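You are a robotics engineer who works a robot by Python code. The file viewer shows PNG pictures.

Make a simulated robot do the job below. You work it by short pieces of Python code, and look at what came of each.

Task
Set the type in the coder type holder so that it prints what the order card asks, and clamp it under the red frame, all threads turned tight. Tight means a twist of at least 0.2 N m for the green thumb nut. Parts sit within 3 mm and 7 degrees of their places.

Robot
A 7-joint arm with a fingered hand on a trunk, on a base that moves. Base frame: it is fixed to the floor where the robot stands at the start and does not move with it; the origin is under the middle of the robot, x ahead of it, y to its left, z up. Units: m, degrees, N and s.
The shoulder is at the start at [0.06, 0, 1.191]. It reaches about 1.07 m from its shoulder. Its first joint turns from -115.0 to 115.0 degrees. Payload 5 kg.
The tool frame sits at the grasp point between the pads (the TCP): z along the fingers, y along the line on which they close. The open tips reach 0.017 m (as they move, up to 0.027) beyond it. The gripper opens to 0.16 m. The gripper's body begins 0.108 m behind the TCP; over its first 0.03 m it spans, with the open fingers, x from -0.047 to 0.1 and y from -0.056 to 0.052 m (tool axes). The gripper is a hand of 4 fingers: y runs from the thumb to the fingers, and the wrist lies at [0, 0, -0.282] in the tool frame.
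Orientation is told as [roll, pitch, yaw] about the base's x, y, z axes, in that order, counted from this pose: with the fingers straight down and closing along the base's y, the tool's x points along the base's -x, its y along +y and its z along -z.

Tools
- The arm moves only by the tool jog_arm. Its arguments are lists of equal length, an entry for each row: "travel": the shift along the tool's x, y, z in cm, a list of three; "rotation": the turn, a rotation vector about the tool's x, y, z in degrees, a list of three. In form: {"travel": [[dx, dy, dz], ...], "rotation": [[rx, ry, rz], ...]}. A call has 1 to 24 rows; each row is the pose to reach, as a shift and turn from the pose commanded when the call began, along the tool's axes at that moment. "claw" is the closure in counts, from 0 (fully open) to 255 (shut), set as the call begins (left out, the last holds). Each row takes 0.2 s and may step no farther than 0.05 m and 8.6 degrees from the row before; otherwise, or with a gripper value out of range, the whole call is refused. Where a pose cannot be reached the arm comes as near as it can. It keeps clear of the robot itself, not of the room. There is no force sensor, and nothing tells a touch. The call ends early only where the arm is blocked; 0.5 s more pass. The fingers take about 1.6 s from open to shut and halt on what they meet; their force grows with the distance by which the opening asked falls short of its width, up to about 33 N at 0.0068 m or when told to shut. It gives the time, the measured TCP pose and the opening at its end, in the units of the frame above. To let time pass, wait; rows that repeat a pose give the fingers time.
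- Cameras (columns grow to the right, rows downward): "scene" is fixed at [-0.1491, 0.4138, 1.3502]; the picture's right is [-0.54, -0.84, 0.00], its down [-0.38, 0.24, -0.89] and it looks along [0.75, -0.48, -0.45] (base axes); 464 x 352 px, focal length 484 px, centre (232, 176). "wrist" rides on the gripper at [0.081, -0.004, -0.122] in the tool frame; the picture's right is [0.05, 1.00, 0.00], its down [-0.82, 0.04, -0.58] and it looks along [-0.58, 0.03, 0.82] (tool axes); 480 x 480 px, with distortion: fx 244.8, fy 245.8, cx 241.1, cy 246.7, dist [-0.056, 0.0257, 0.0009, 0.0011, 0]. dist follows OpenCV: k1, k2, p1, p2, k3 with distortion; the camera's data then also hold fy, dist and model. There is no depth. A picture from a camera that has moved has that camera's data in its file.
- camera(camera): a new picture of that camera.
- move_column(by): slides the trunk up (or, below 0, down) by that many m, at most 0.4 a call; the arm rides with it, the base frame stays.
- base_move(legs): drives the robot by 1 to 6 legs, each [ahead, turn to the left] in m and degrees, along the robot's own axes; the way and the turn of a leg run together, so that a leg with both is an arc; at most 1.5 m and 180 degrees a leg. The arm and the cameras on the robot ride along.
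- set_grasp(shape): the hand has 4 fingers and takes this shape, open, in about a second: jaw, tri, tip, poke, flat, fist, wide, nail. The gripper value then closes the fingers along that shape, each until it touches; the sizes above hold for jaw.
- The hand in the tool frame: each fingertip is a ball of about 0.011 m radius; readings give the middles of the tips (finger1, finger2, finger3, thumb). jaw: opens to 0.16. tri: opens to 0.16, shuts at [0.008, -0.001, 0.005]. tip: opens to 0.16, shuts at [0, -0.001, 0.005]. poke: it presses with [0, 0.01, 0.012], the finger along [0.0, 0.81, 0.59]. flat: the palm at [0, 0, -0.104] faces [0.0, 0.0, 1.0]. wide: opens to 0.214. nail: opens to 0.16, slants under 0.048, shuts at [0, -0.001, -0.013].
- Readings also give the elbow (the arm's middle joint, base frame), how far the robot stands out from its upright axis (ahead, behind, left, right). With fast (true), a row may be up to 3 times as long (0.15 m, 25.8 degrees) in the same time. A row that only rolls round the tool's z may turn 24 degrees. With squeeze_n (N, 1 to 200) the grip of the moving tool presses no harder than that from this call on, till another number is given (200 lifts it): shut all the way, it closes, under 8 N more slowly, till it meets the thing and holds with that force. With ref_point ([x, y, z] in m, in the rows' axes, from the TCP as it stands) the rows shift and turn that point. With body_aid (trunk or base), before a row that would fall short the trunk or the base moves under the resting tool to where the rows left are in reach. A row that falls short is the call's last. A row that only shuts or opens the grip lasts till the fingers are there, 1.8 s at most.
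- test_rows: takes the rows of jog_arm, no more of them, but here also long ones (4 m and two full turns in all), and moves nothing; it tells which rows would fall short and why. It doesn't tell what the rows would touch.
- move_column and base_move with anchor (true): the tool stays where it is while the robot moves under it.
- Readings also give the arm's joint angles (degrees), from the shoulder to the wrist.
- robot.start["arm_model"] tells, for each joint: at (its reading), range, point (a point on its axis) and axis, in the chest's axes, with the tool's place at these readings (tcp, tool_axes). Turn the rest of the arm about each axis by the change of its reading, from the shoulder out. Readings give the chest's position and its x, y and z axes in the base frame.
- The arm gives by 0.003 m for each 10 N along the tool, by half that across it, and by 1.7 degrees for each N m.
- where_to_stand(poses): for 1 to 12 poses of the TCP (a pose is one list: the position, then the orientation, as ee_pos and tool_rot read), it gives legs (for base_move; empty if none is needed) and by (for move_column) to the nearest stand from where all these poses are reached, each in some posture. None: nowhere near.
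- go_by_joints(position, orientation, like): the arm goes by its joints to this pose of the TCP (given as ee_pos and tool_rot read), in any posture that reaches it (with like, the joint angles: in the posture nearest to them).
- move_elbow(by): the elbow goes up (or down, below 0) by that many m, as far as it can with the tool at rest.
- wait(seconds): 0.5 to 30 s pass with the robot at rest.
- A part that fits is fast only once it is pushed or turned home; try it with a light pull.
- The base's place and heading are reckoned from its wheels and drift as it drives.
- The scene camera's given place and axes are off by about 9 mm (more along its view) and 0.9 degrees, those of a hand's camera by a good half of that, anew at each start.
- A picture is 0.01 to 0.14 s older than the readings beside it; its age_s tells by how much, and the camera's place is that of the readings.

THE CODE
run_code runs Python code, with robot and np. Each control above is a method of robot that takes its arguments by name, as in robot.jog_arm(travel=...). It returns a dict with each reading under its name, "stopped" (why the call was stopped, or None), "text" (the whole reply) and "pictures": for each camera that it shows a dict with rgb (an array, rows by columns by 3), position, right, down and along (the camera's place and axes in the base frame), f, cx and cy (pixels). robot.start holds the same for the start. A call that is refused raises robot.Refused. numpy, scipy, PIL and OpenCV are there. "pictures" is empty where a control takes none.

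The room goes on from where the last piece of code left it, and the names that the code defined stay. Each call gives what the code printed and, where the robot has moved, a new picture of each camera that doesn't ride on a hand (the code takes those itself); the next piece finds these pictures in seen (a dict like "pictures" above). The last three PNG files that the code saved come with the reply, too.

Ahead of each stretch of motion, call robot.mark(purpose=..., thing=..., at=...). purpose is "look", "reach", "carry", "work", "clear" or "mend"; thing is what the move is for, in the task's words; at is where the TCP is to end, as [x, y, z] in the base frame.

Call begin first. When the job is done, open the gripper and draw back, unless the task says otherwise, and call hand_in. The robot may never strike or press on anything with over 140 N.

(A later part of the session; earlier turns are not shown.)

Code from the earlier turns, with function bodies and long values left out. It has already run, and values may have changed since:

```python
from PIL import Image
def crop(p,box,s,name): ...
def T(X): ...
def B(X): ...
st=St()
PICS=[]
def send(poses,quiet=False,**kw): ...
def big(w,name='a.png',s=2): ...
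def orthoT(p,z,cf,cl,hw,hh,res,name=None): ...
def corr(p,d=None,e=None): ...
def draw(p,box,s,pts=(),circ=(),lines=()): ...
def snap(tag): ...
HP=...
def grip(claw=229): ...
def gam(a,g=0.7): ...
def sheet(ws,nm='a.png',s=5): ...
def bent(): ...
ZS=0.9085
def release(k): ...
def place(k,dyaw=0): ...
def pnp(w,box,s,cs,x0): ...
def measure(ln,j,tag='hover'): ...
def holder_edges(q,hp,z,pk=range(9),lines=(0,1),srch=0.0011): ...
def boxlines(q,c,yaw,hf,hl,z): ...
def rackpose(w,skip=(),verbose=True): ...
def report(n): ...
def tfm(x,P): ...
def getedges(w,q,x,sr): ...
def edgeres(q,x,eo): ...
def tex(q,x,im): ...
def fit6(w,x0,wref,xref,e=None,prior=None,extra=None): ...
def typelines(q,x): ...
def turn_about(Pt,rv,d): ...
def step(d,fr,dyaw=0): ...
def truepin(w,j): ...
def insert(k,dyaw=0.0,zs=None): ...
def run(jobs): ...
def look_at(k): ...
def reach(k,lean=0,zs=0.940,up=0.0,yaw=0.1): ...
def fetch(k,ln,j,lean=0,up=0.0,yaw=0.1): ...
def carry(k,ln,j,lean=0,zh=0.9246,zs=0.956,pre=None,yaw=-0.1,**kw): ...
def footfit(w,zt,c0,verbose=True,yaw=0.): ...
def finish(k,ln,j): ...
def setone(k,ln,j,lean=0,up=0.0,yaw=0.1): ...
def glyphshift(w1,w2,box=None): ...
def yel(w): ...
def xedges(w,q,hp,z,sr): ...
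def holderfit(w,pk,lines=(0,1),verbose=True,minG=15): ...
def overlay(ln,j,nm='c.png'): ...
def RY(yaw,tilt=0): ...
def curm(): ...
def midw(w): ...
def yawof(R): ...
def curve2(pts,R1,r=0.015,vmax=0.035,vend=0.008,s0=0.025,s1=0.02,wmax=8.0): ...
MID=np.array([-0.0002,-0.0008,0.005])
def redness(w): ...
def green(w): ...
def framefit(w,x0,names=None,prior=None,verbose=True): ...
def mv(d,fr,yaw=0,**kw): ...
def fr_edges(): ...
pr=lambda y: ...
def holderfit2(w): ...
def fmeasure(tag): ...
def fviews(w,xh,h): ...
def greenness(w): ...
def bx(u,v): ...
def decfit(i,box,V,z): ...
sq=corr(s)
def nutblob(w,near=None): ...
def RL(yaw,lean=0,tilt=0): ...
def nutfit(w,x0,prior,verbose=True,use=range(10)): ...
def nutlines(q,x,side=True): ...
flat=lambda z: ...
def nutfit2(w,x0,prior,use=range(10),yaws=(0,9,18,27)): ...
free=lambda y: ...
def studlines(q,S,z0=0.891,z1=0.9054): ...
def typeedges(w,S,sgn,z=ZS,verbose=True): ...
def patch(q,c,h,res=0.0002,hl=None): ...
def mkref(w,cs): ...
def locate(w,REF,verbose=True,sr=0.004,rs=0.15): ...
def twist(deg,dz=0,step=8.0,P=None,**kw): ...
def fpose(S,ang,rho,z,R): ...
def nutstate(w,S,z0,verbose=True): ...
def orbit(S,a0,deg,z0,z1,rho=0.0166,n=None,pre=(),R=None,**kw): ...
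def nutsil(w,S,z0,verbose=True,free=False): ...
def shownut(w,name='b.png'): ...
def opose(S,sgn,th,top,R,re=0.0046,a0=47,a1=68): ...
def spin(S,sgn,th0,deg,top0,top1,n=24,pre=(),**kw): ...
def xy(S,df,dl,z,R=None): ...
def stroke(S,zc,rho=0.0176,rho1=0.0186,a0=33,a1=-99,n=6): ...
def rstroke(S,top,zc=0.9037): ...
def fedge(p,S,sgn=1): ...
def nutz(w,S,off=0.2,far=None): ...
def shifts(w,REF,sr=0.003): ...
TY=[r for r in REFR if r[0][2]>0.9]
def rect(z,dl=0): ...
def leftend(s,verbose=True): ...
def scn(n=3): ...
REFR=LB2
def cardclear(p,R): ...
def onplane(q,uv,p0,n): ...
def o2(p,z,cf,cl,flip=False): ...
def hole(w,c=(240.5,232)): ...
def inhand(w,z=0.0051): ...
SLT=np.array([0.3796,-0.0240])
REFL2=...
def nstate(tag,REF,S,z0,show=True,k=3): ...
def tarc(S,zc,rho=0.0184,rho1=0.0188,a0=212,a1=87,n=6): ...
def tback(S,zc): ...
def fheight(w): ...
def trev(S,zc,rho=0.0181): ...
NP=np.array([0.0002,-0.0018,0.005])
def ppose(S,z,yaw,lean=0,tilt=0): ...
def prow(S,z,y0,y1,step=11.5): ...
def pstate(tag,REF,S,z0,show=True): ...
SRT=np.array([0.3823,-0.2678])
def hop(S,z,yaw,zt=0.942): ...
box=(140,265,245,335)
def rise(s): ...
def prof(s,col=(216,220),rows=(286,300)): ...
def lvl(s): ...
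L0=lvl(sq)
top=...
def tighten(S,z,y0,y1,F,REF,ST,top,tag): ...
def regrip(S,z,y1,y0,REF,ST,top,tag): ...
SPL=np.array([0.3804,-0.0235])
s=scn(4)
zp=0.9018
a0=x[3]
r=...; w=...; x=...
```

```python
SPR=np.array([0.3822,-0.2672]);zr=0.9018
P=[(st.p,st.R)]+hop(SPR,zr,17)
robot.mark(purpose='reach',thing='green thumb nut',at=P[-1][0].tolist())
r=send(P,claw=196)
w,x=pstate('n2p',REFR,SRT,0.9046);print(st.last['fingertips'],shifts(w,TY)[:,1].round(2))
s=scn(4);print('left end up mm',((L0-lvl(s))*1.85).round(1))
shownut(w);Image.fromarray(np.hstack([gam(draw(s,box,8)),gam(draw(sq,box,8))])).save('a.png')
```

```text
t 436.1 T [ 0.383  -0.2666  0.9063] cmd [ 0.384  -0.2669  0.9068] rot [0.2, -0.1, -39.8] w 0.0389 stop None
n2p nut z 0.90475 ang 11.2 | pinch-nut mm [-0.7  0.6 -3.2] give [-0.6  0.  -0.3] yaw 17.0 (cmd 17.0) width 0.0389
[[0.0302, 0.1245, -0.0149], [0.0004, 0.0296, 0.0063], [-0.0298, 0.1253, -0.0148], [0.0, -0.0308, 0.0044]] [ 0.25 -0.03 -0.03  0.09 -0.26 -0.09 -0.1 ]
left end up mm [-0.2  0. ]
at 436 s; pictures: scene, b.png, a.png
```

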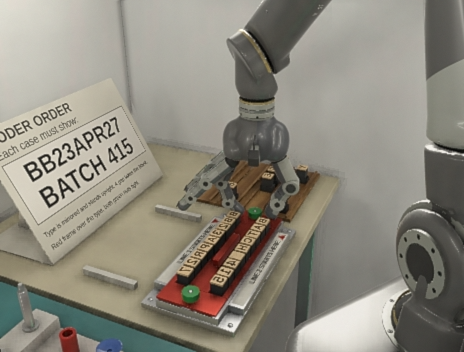

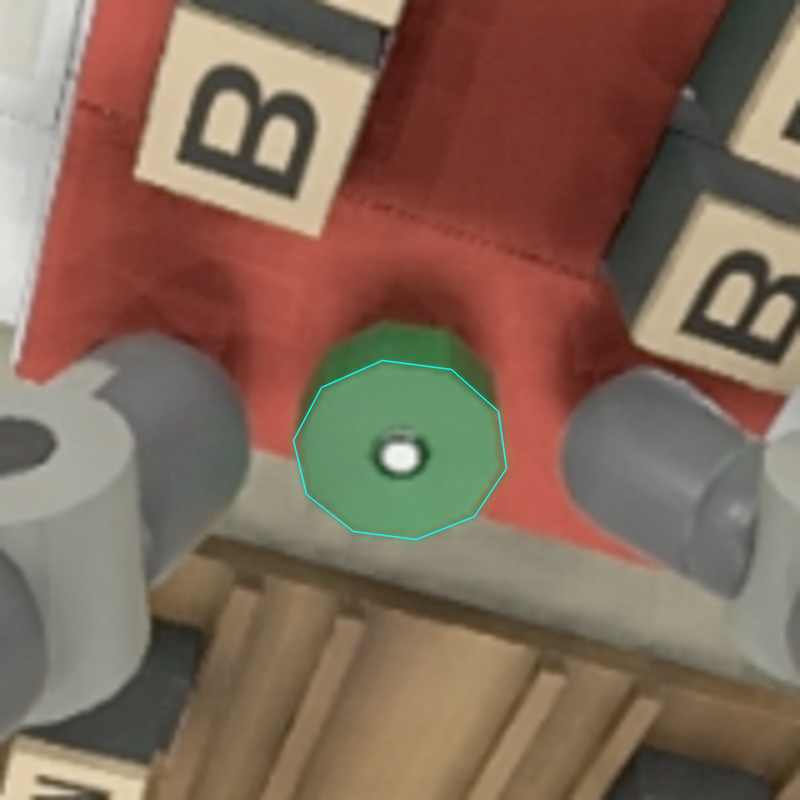

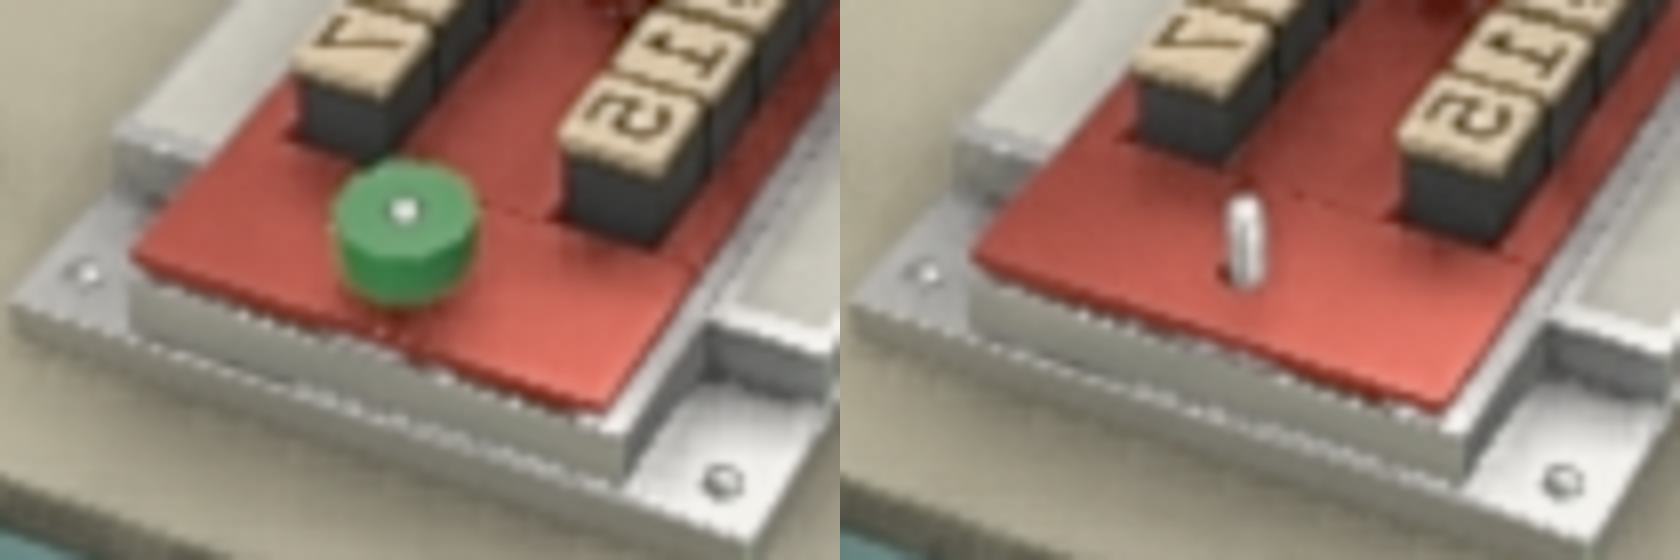

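```python
robot.mark(purpose='work',thing='green thumb nut',at=st.p.tolist())
SPR=np.array([0.3825,-0.2675]);zr=0.9017
for k in range(4):
    if k: w,x=regrip(SPR,zr,-10,17,REFR,SRT,0.9045,'n2p')
    a0=x[3]
    w,x=tighten(SPR,zr,17,-10,28,REFR,SRT,0.9045,'n2T');print('   lag by joints %.2f picture %.2f'%(st.last['tool_rot'][2]+66.7,w['yw']+10),shifts(w,TY)[:,1].round(2))
    fol=(a0-x[3]+2)%36-2
    if fol<12 or T(w['eeT']+w['RT']@NP)[2]>0.9040: break
shownut(w)
s=scn(4);print('left end up mm',((L0-lvl(s))*1.85).round(1))
```

```text
n2T nut z 0.90467 ang 0.4 | pinch-nut mm [-0.2 -0.1 -3.1] give [-0.4 -0.4 -0.1] yaw -9.5 (cmd -10.0) width 0.0207
   followed 10.8 of 27 at 28 N [0.0004, 0.0185, 0.0053] [0.0006, -0.0231, 0.003] [-0.2, 0.1, -66.4] None
   lag by joints 0.30 picture 0.53 [ 0.24 -0.05 -0.05  0.05 -0.3  -0.1    nan]
left end up mm [-0.4 -0. ]
at 439 s; pictures: scene, b.png
```

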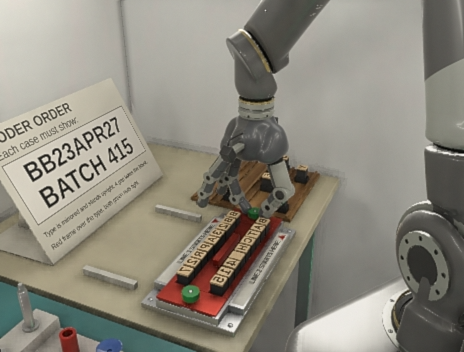

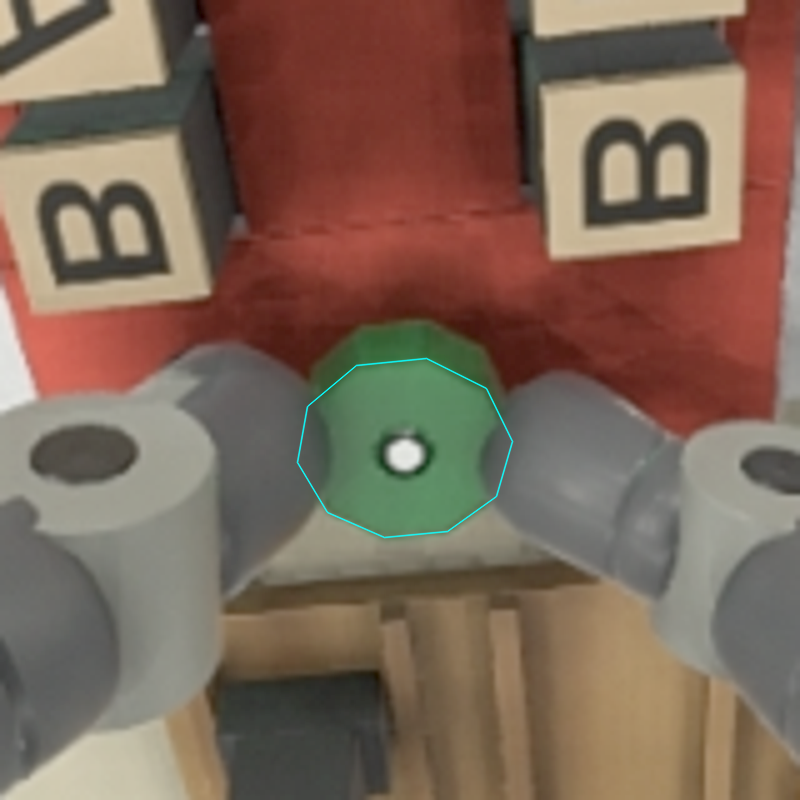

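```python
for k in range(3):
    w,x=regrip(SPR,zr,-10,17,REFR,SRT,0.9045,'n2p');a0=x[3]
    w,x=tighten(SPR,zr,17,-10,32,REFR,SRT,0.9045,'n2T');print('   lag by joints %.2f picture %.2f'%(st.last['tool_rot'][2]+66.7,w['yw']+10),shifts(w,TY)[:,1].round(2))
    fol=(a0-x[3]+2)%36-2
    if fol<9 or T(w['eeT']+w['RT']@NP)[2]>0.9040: break
shownut(w)
s=scn(4);print('left end up mm',((L0-lvl(s))*1.85).round(1))
```

```text
n2p nut z 0.90473 ang 36.0 | pinch-nut mm [ 0.  -0.5 -3.1] give [-0.2 -0.8 -0.1] yaw 17.2 (cmd 17.0) width 0.0399
n2T nut z 0.90466 ang 35.8 | pinch-nut mm [ 0.5  0.3 -3.7] give [ 0.3  0.  -0.8] yaw -9.7 (cmd -10.0) width 0.0233
   followed 0.2 of 27 at 32 N [-0.0003, 0.0182, 0.0053] [-0.0003, -0.0232, 0.0027] [-0.5, 0.0, -66.5] None
   lag by joints 0.20 picture 0.35 [ 0.27 -0.03 -0.02  0.07 -0.28 -0.12   nan]
left end up mm [-0.1 -0.1]
at 443 s; pictures: scene, b.png
```

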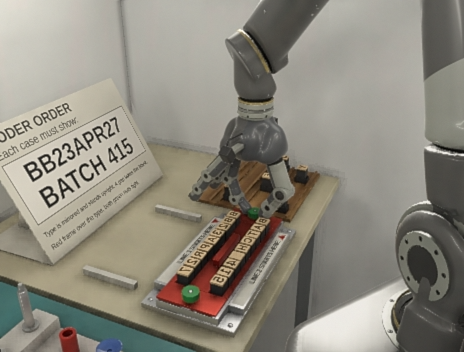

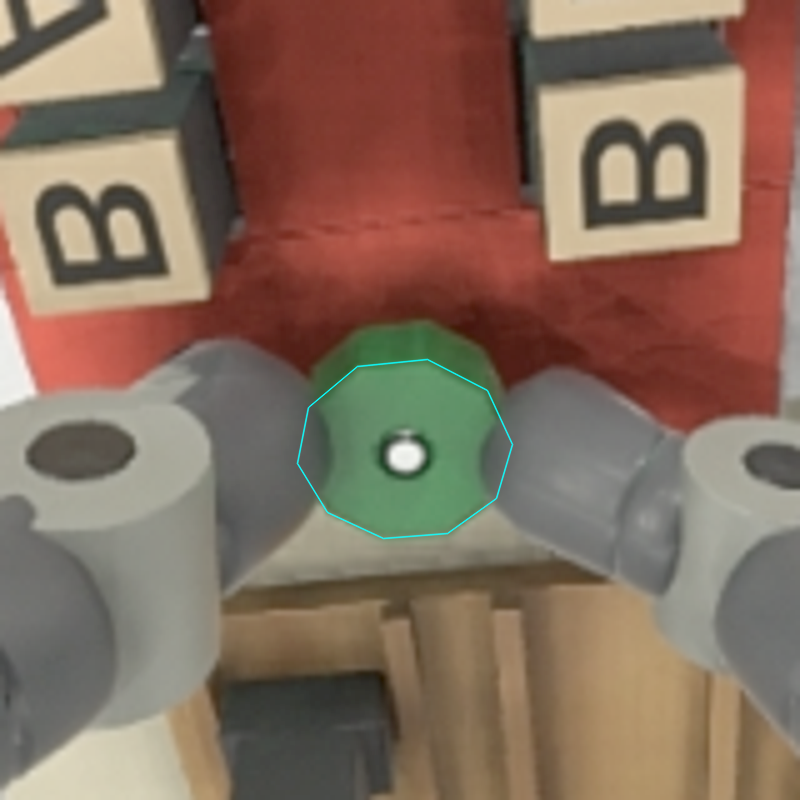

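```python
c=curm();R=st.R
up=lambda dz,df=0,dl=0:(B(c+[df,dl,dz])-R@MID,R)
robot.mark(purpose='clear',thing='green thumb nut',at=up(0.16,0,0.03)[0].tolist())
send([(st.p,st.R),up(0.006),up(0.018),up(0.04)],quiet=True,claw=194)
w1,x=pstate('end1',REFR,SRT,0.9046)
r=send([up(0.06,0,0.002),up(0.09,0,0.01),up(0.12,0,0.019),up(0.145,0,0.026),up(0.16,0,0.03)],claw=0)
w=snap('end');big(w,'a.png',2)
s=scn(8);print('left end up mm',((L0-lvl(s))*1.85).round(1),r['gripper_width'])
crop(s,(130,150,330,345),5,'b.png')
```

```text
end1 nut z 0.90479 ang 2.4 | pinch-nut mm [-0.7  0.2 37.5] give [-0.9 -0.1  0.6] yaw -9.8 (cmd -10.0) width 0.0373
t 446.0 T [ 0.3832 -0.2381  1.0667] cmd [ 0.3842 -0.238   1.0667] rot [0.1, -0.1, -66.7] w 0.159 stop None
left end up mm [0.2 0.1] 0.159
at 446 s; pictures: scene, a.png, b.png
```

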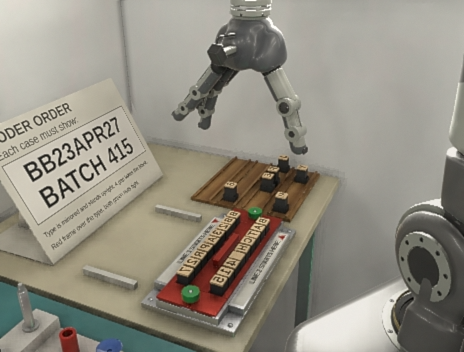

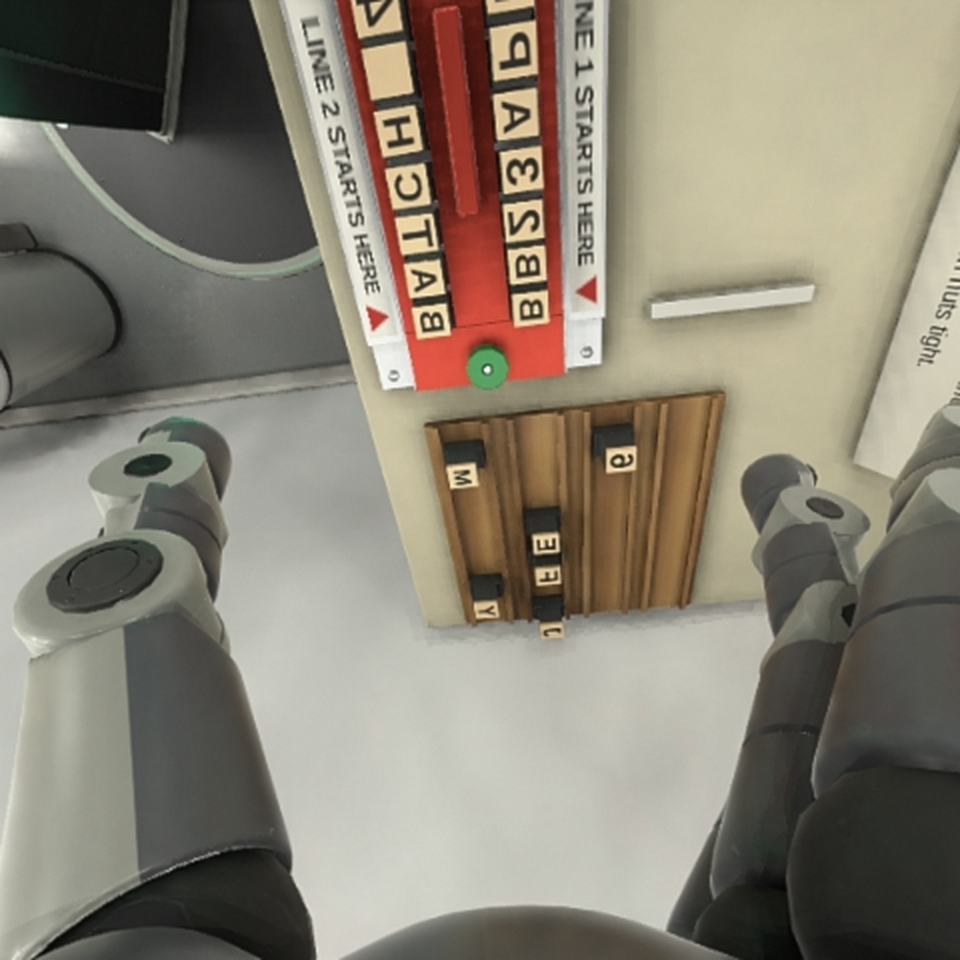

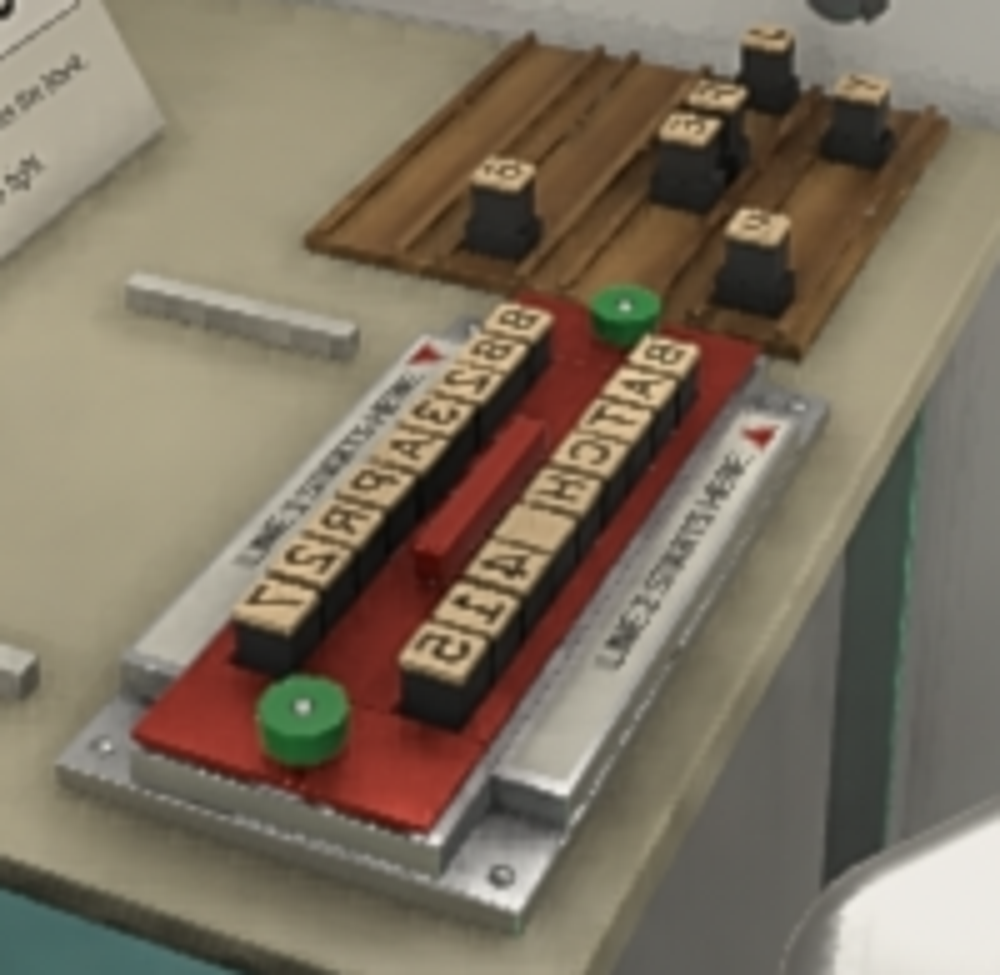

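```python
a=orthoT(corr(s),ZS,HP[0],HP[1],0.14,0.055,0.00025)[:,::-1]
b=orthoT(corr(w),ZS,HP[0],HP[1],0.14,0.055,0.00025)[:,::-1]
Image.fromarray(np.vstack([a,b])).save('a.png')
crop(s,(0,70,175,275),5,'b.png')
print(nutsil(w1,SRT,0.9046)[3],nutsil(PICS[-3],SRT,0.9046)[3])
```

```text
end1 117 nut [ 0.3824 -0.2678  0.9048] ang 2.4 off 0.06 costs [(95, 2), (95, 1), (105, 31), (105, 31)]
n2T 81 nut [ 0.3824 -0.2678  0.9046] ang 0.6 off 0.23 costs [(59, 1), (59, 1), (59, 1), (59, 1)]
2.4451679154106665 0.6301281494458758
at 446 s; pictures: a.png, b.png
```

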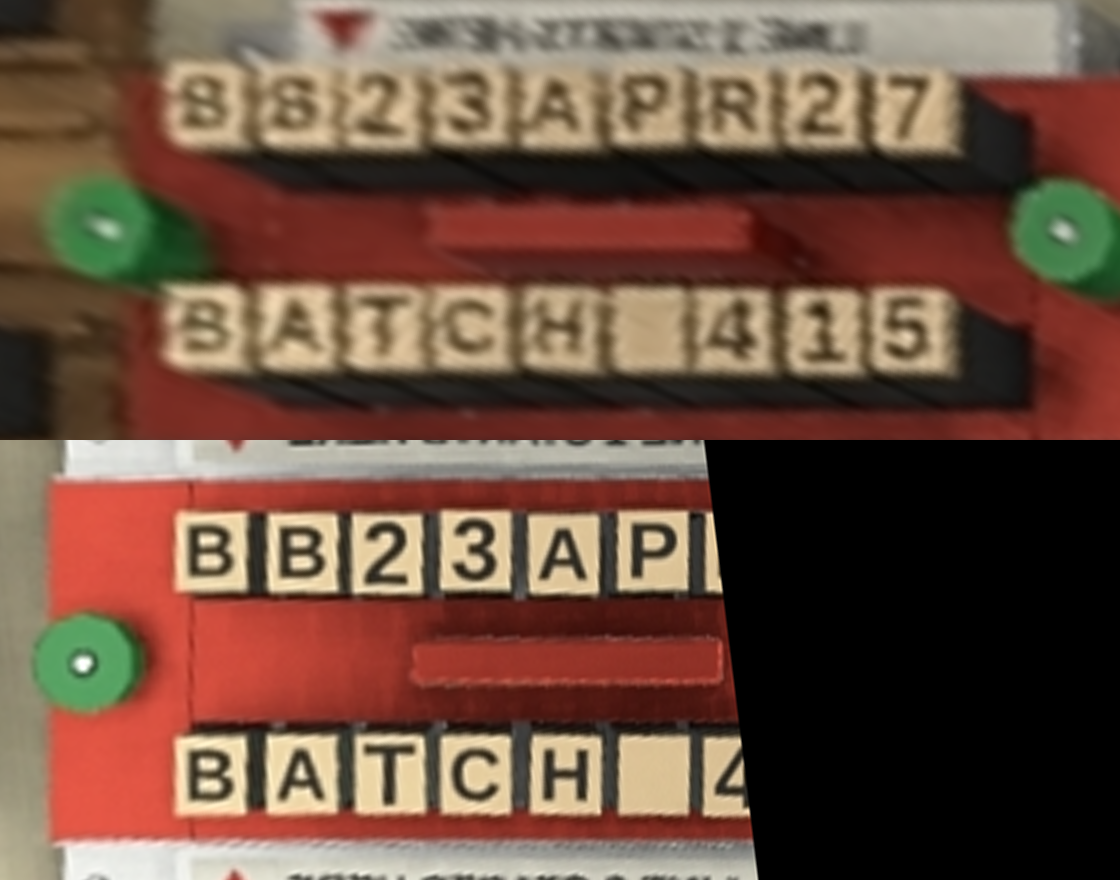

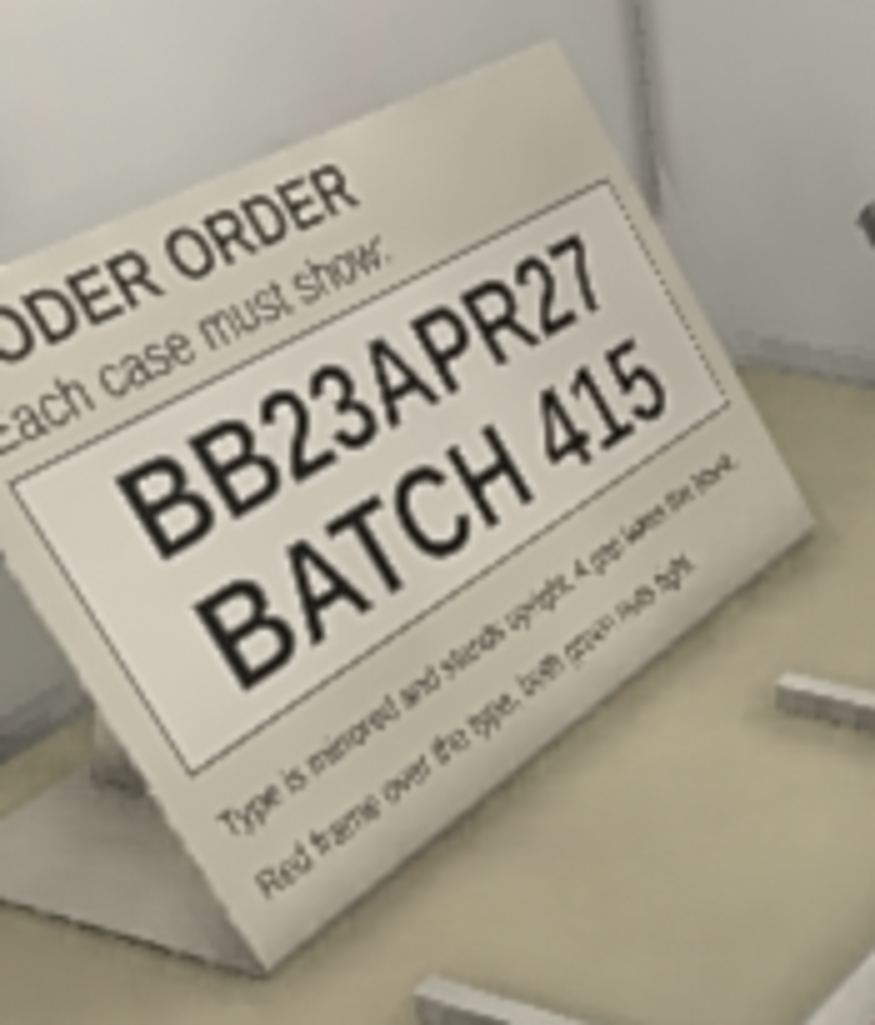

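Request:
hand_in()

```text
Handed in.
```

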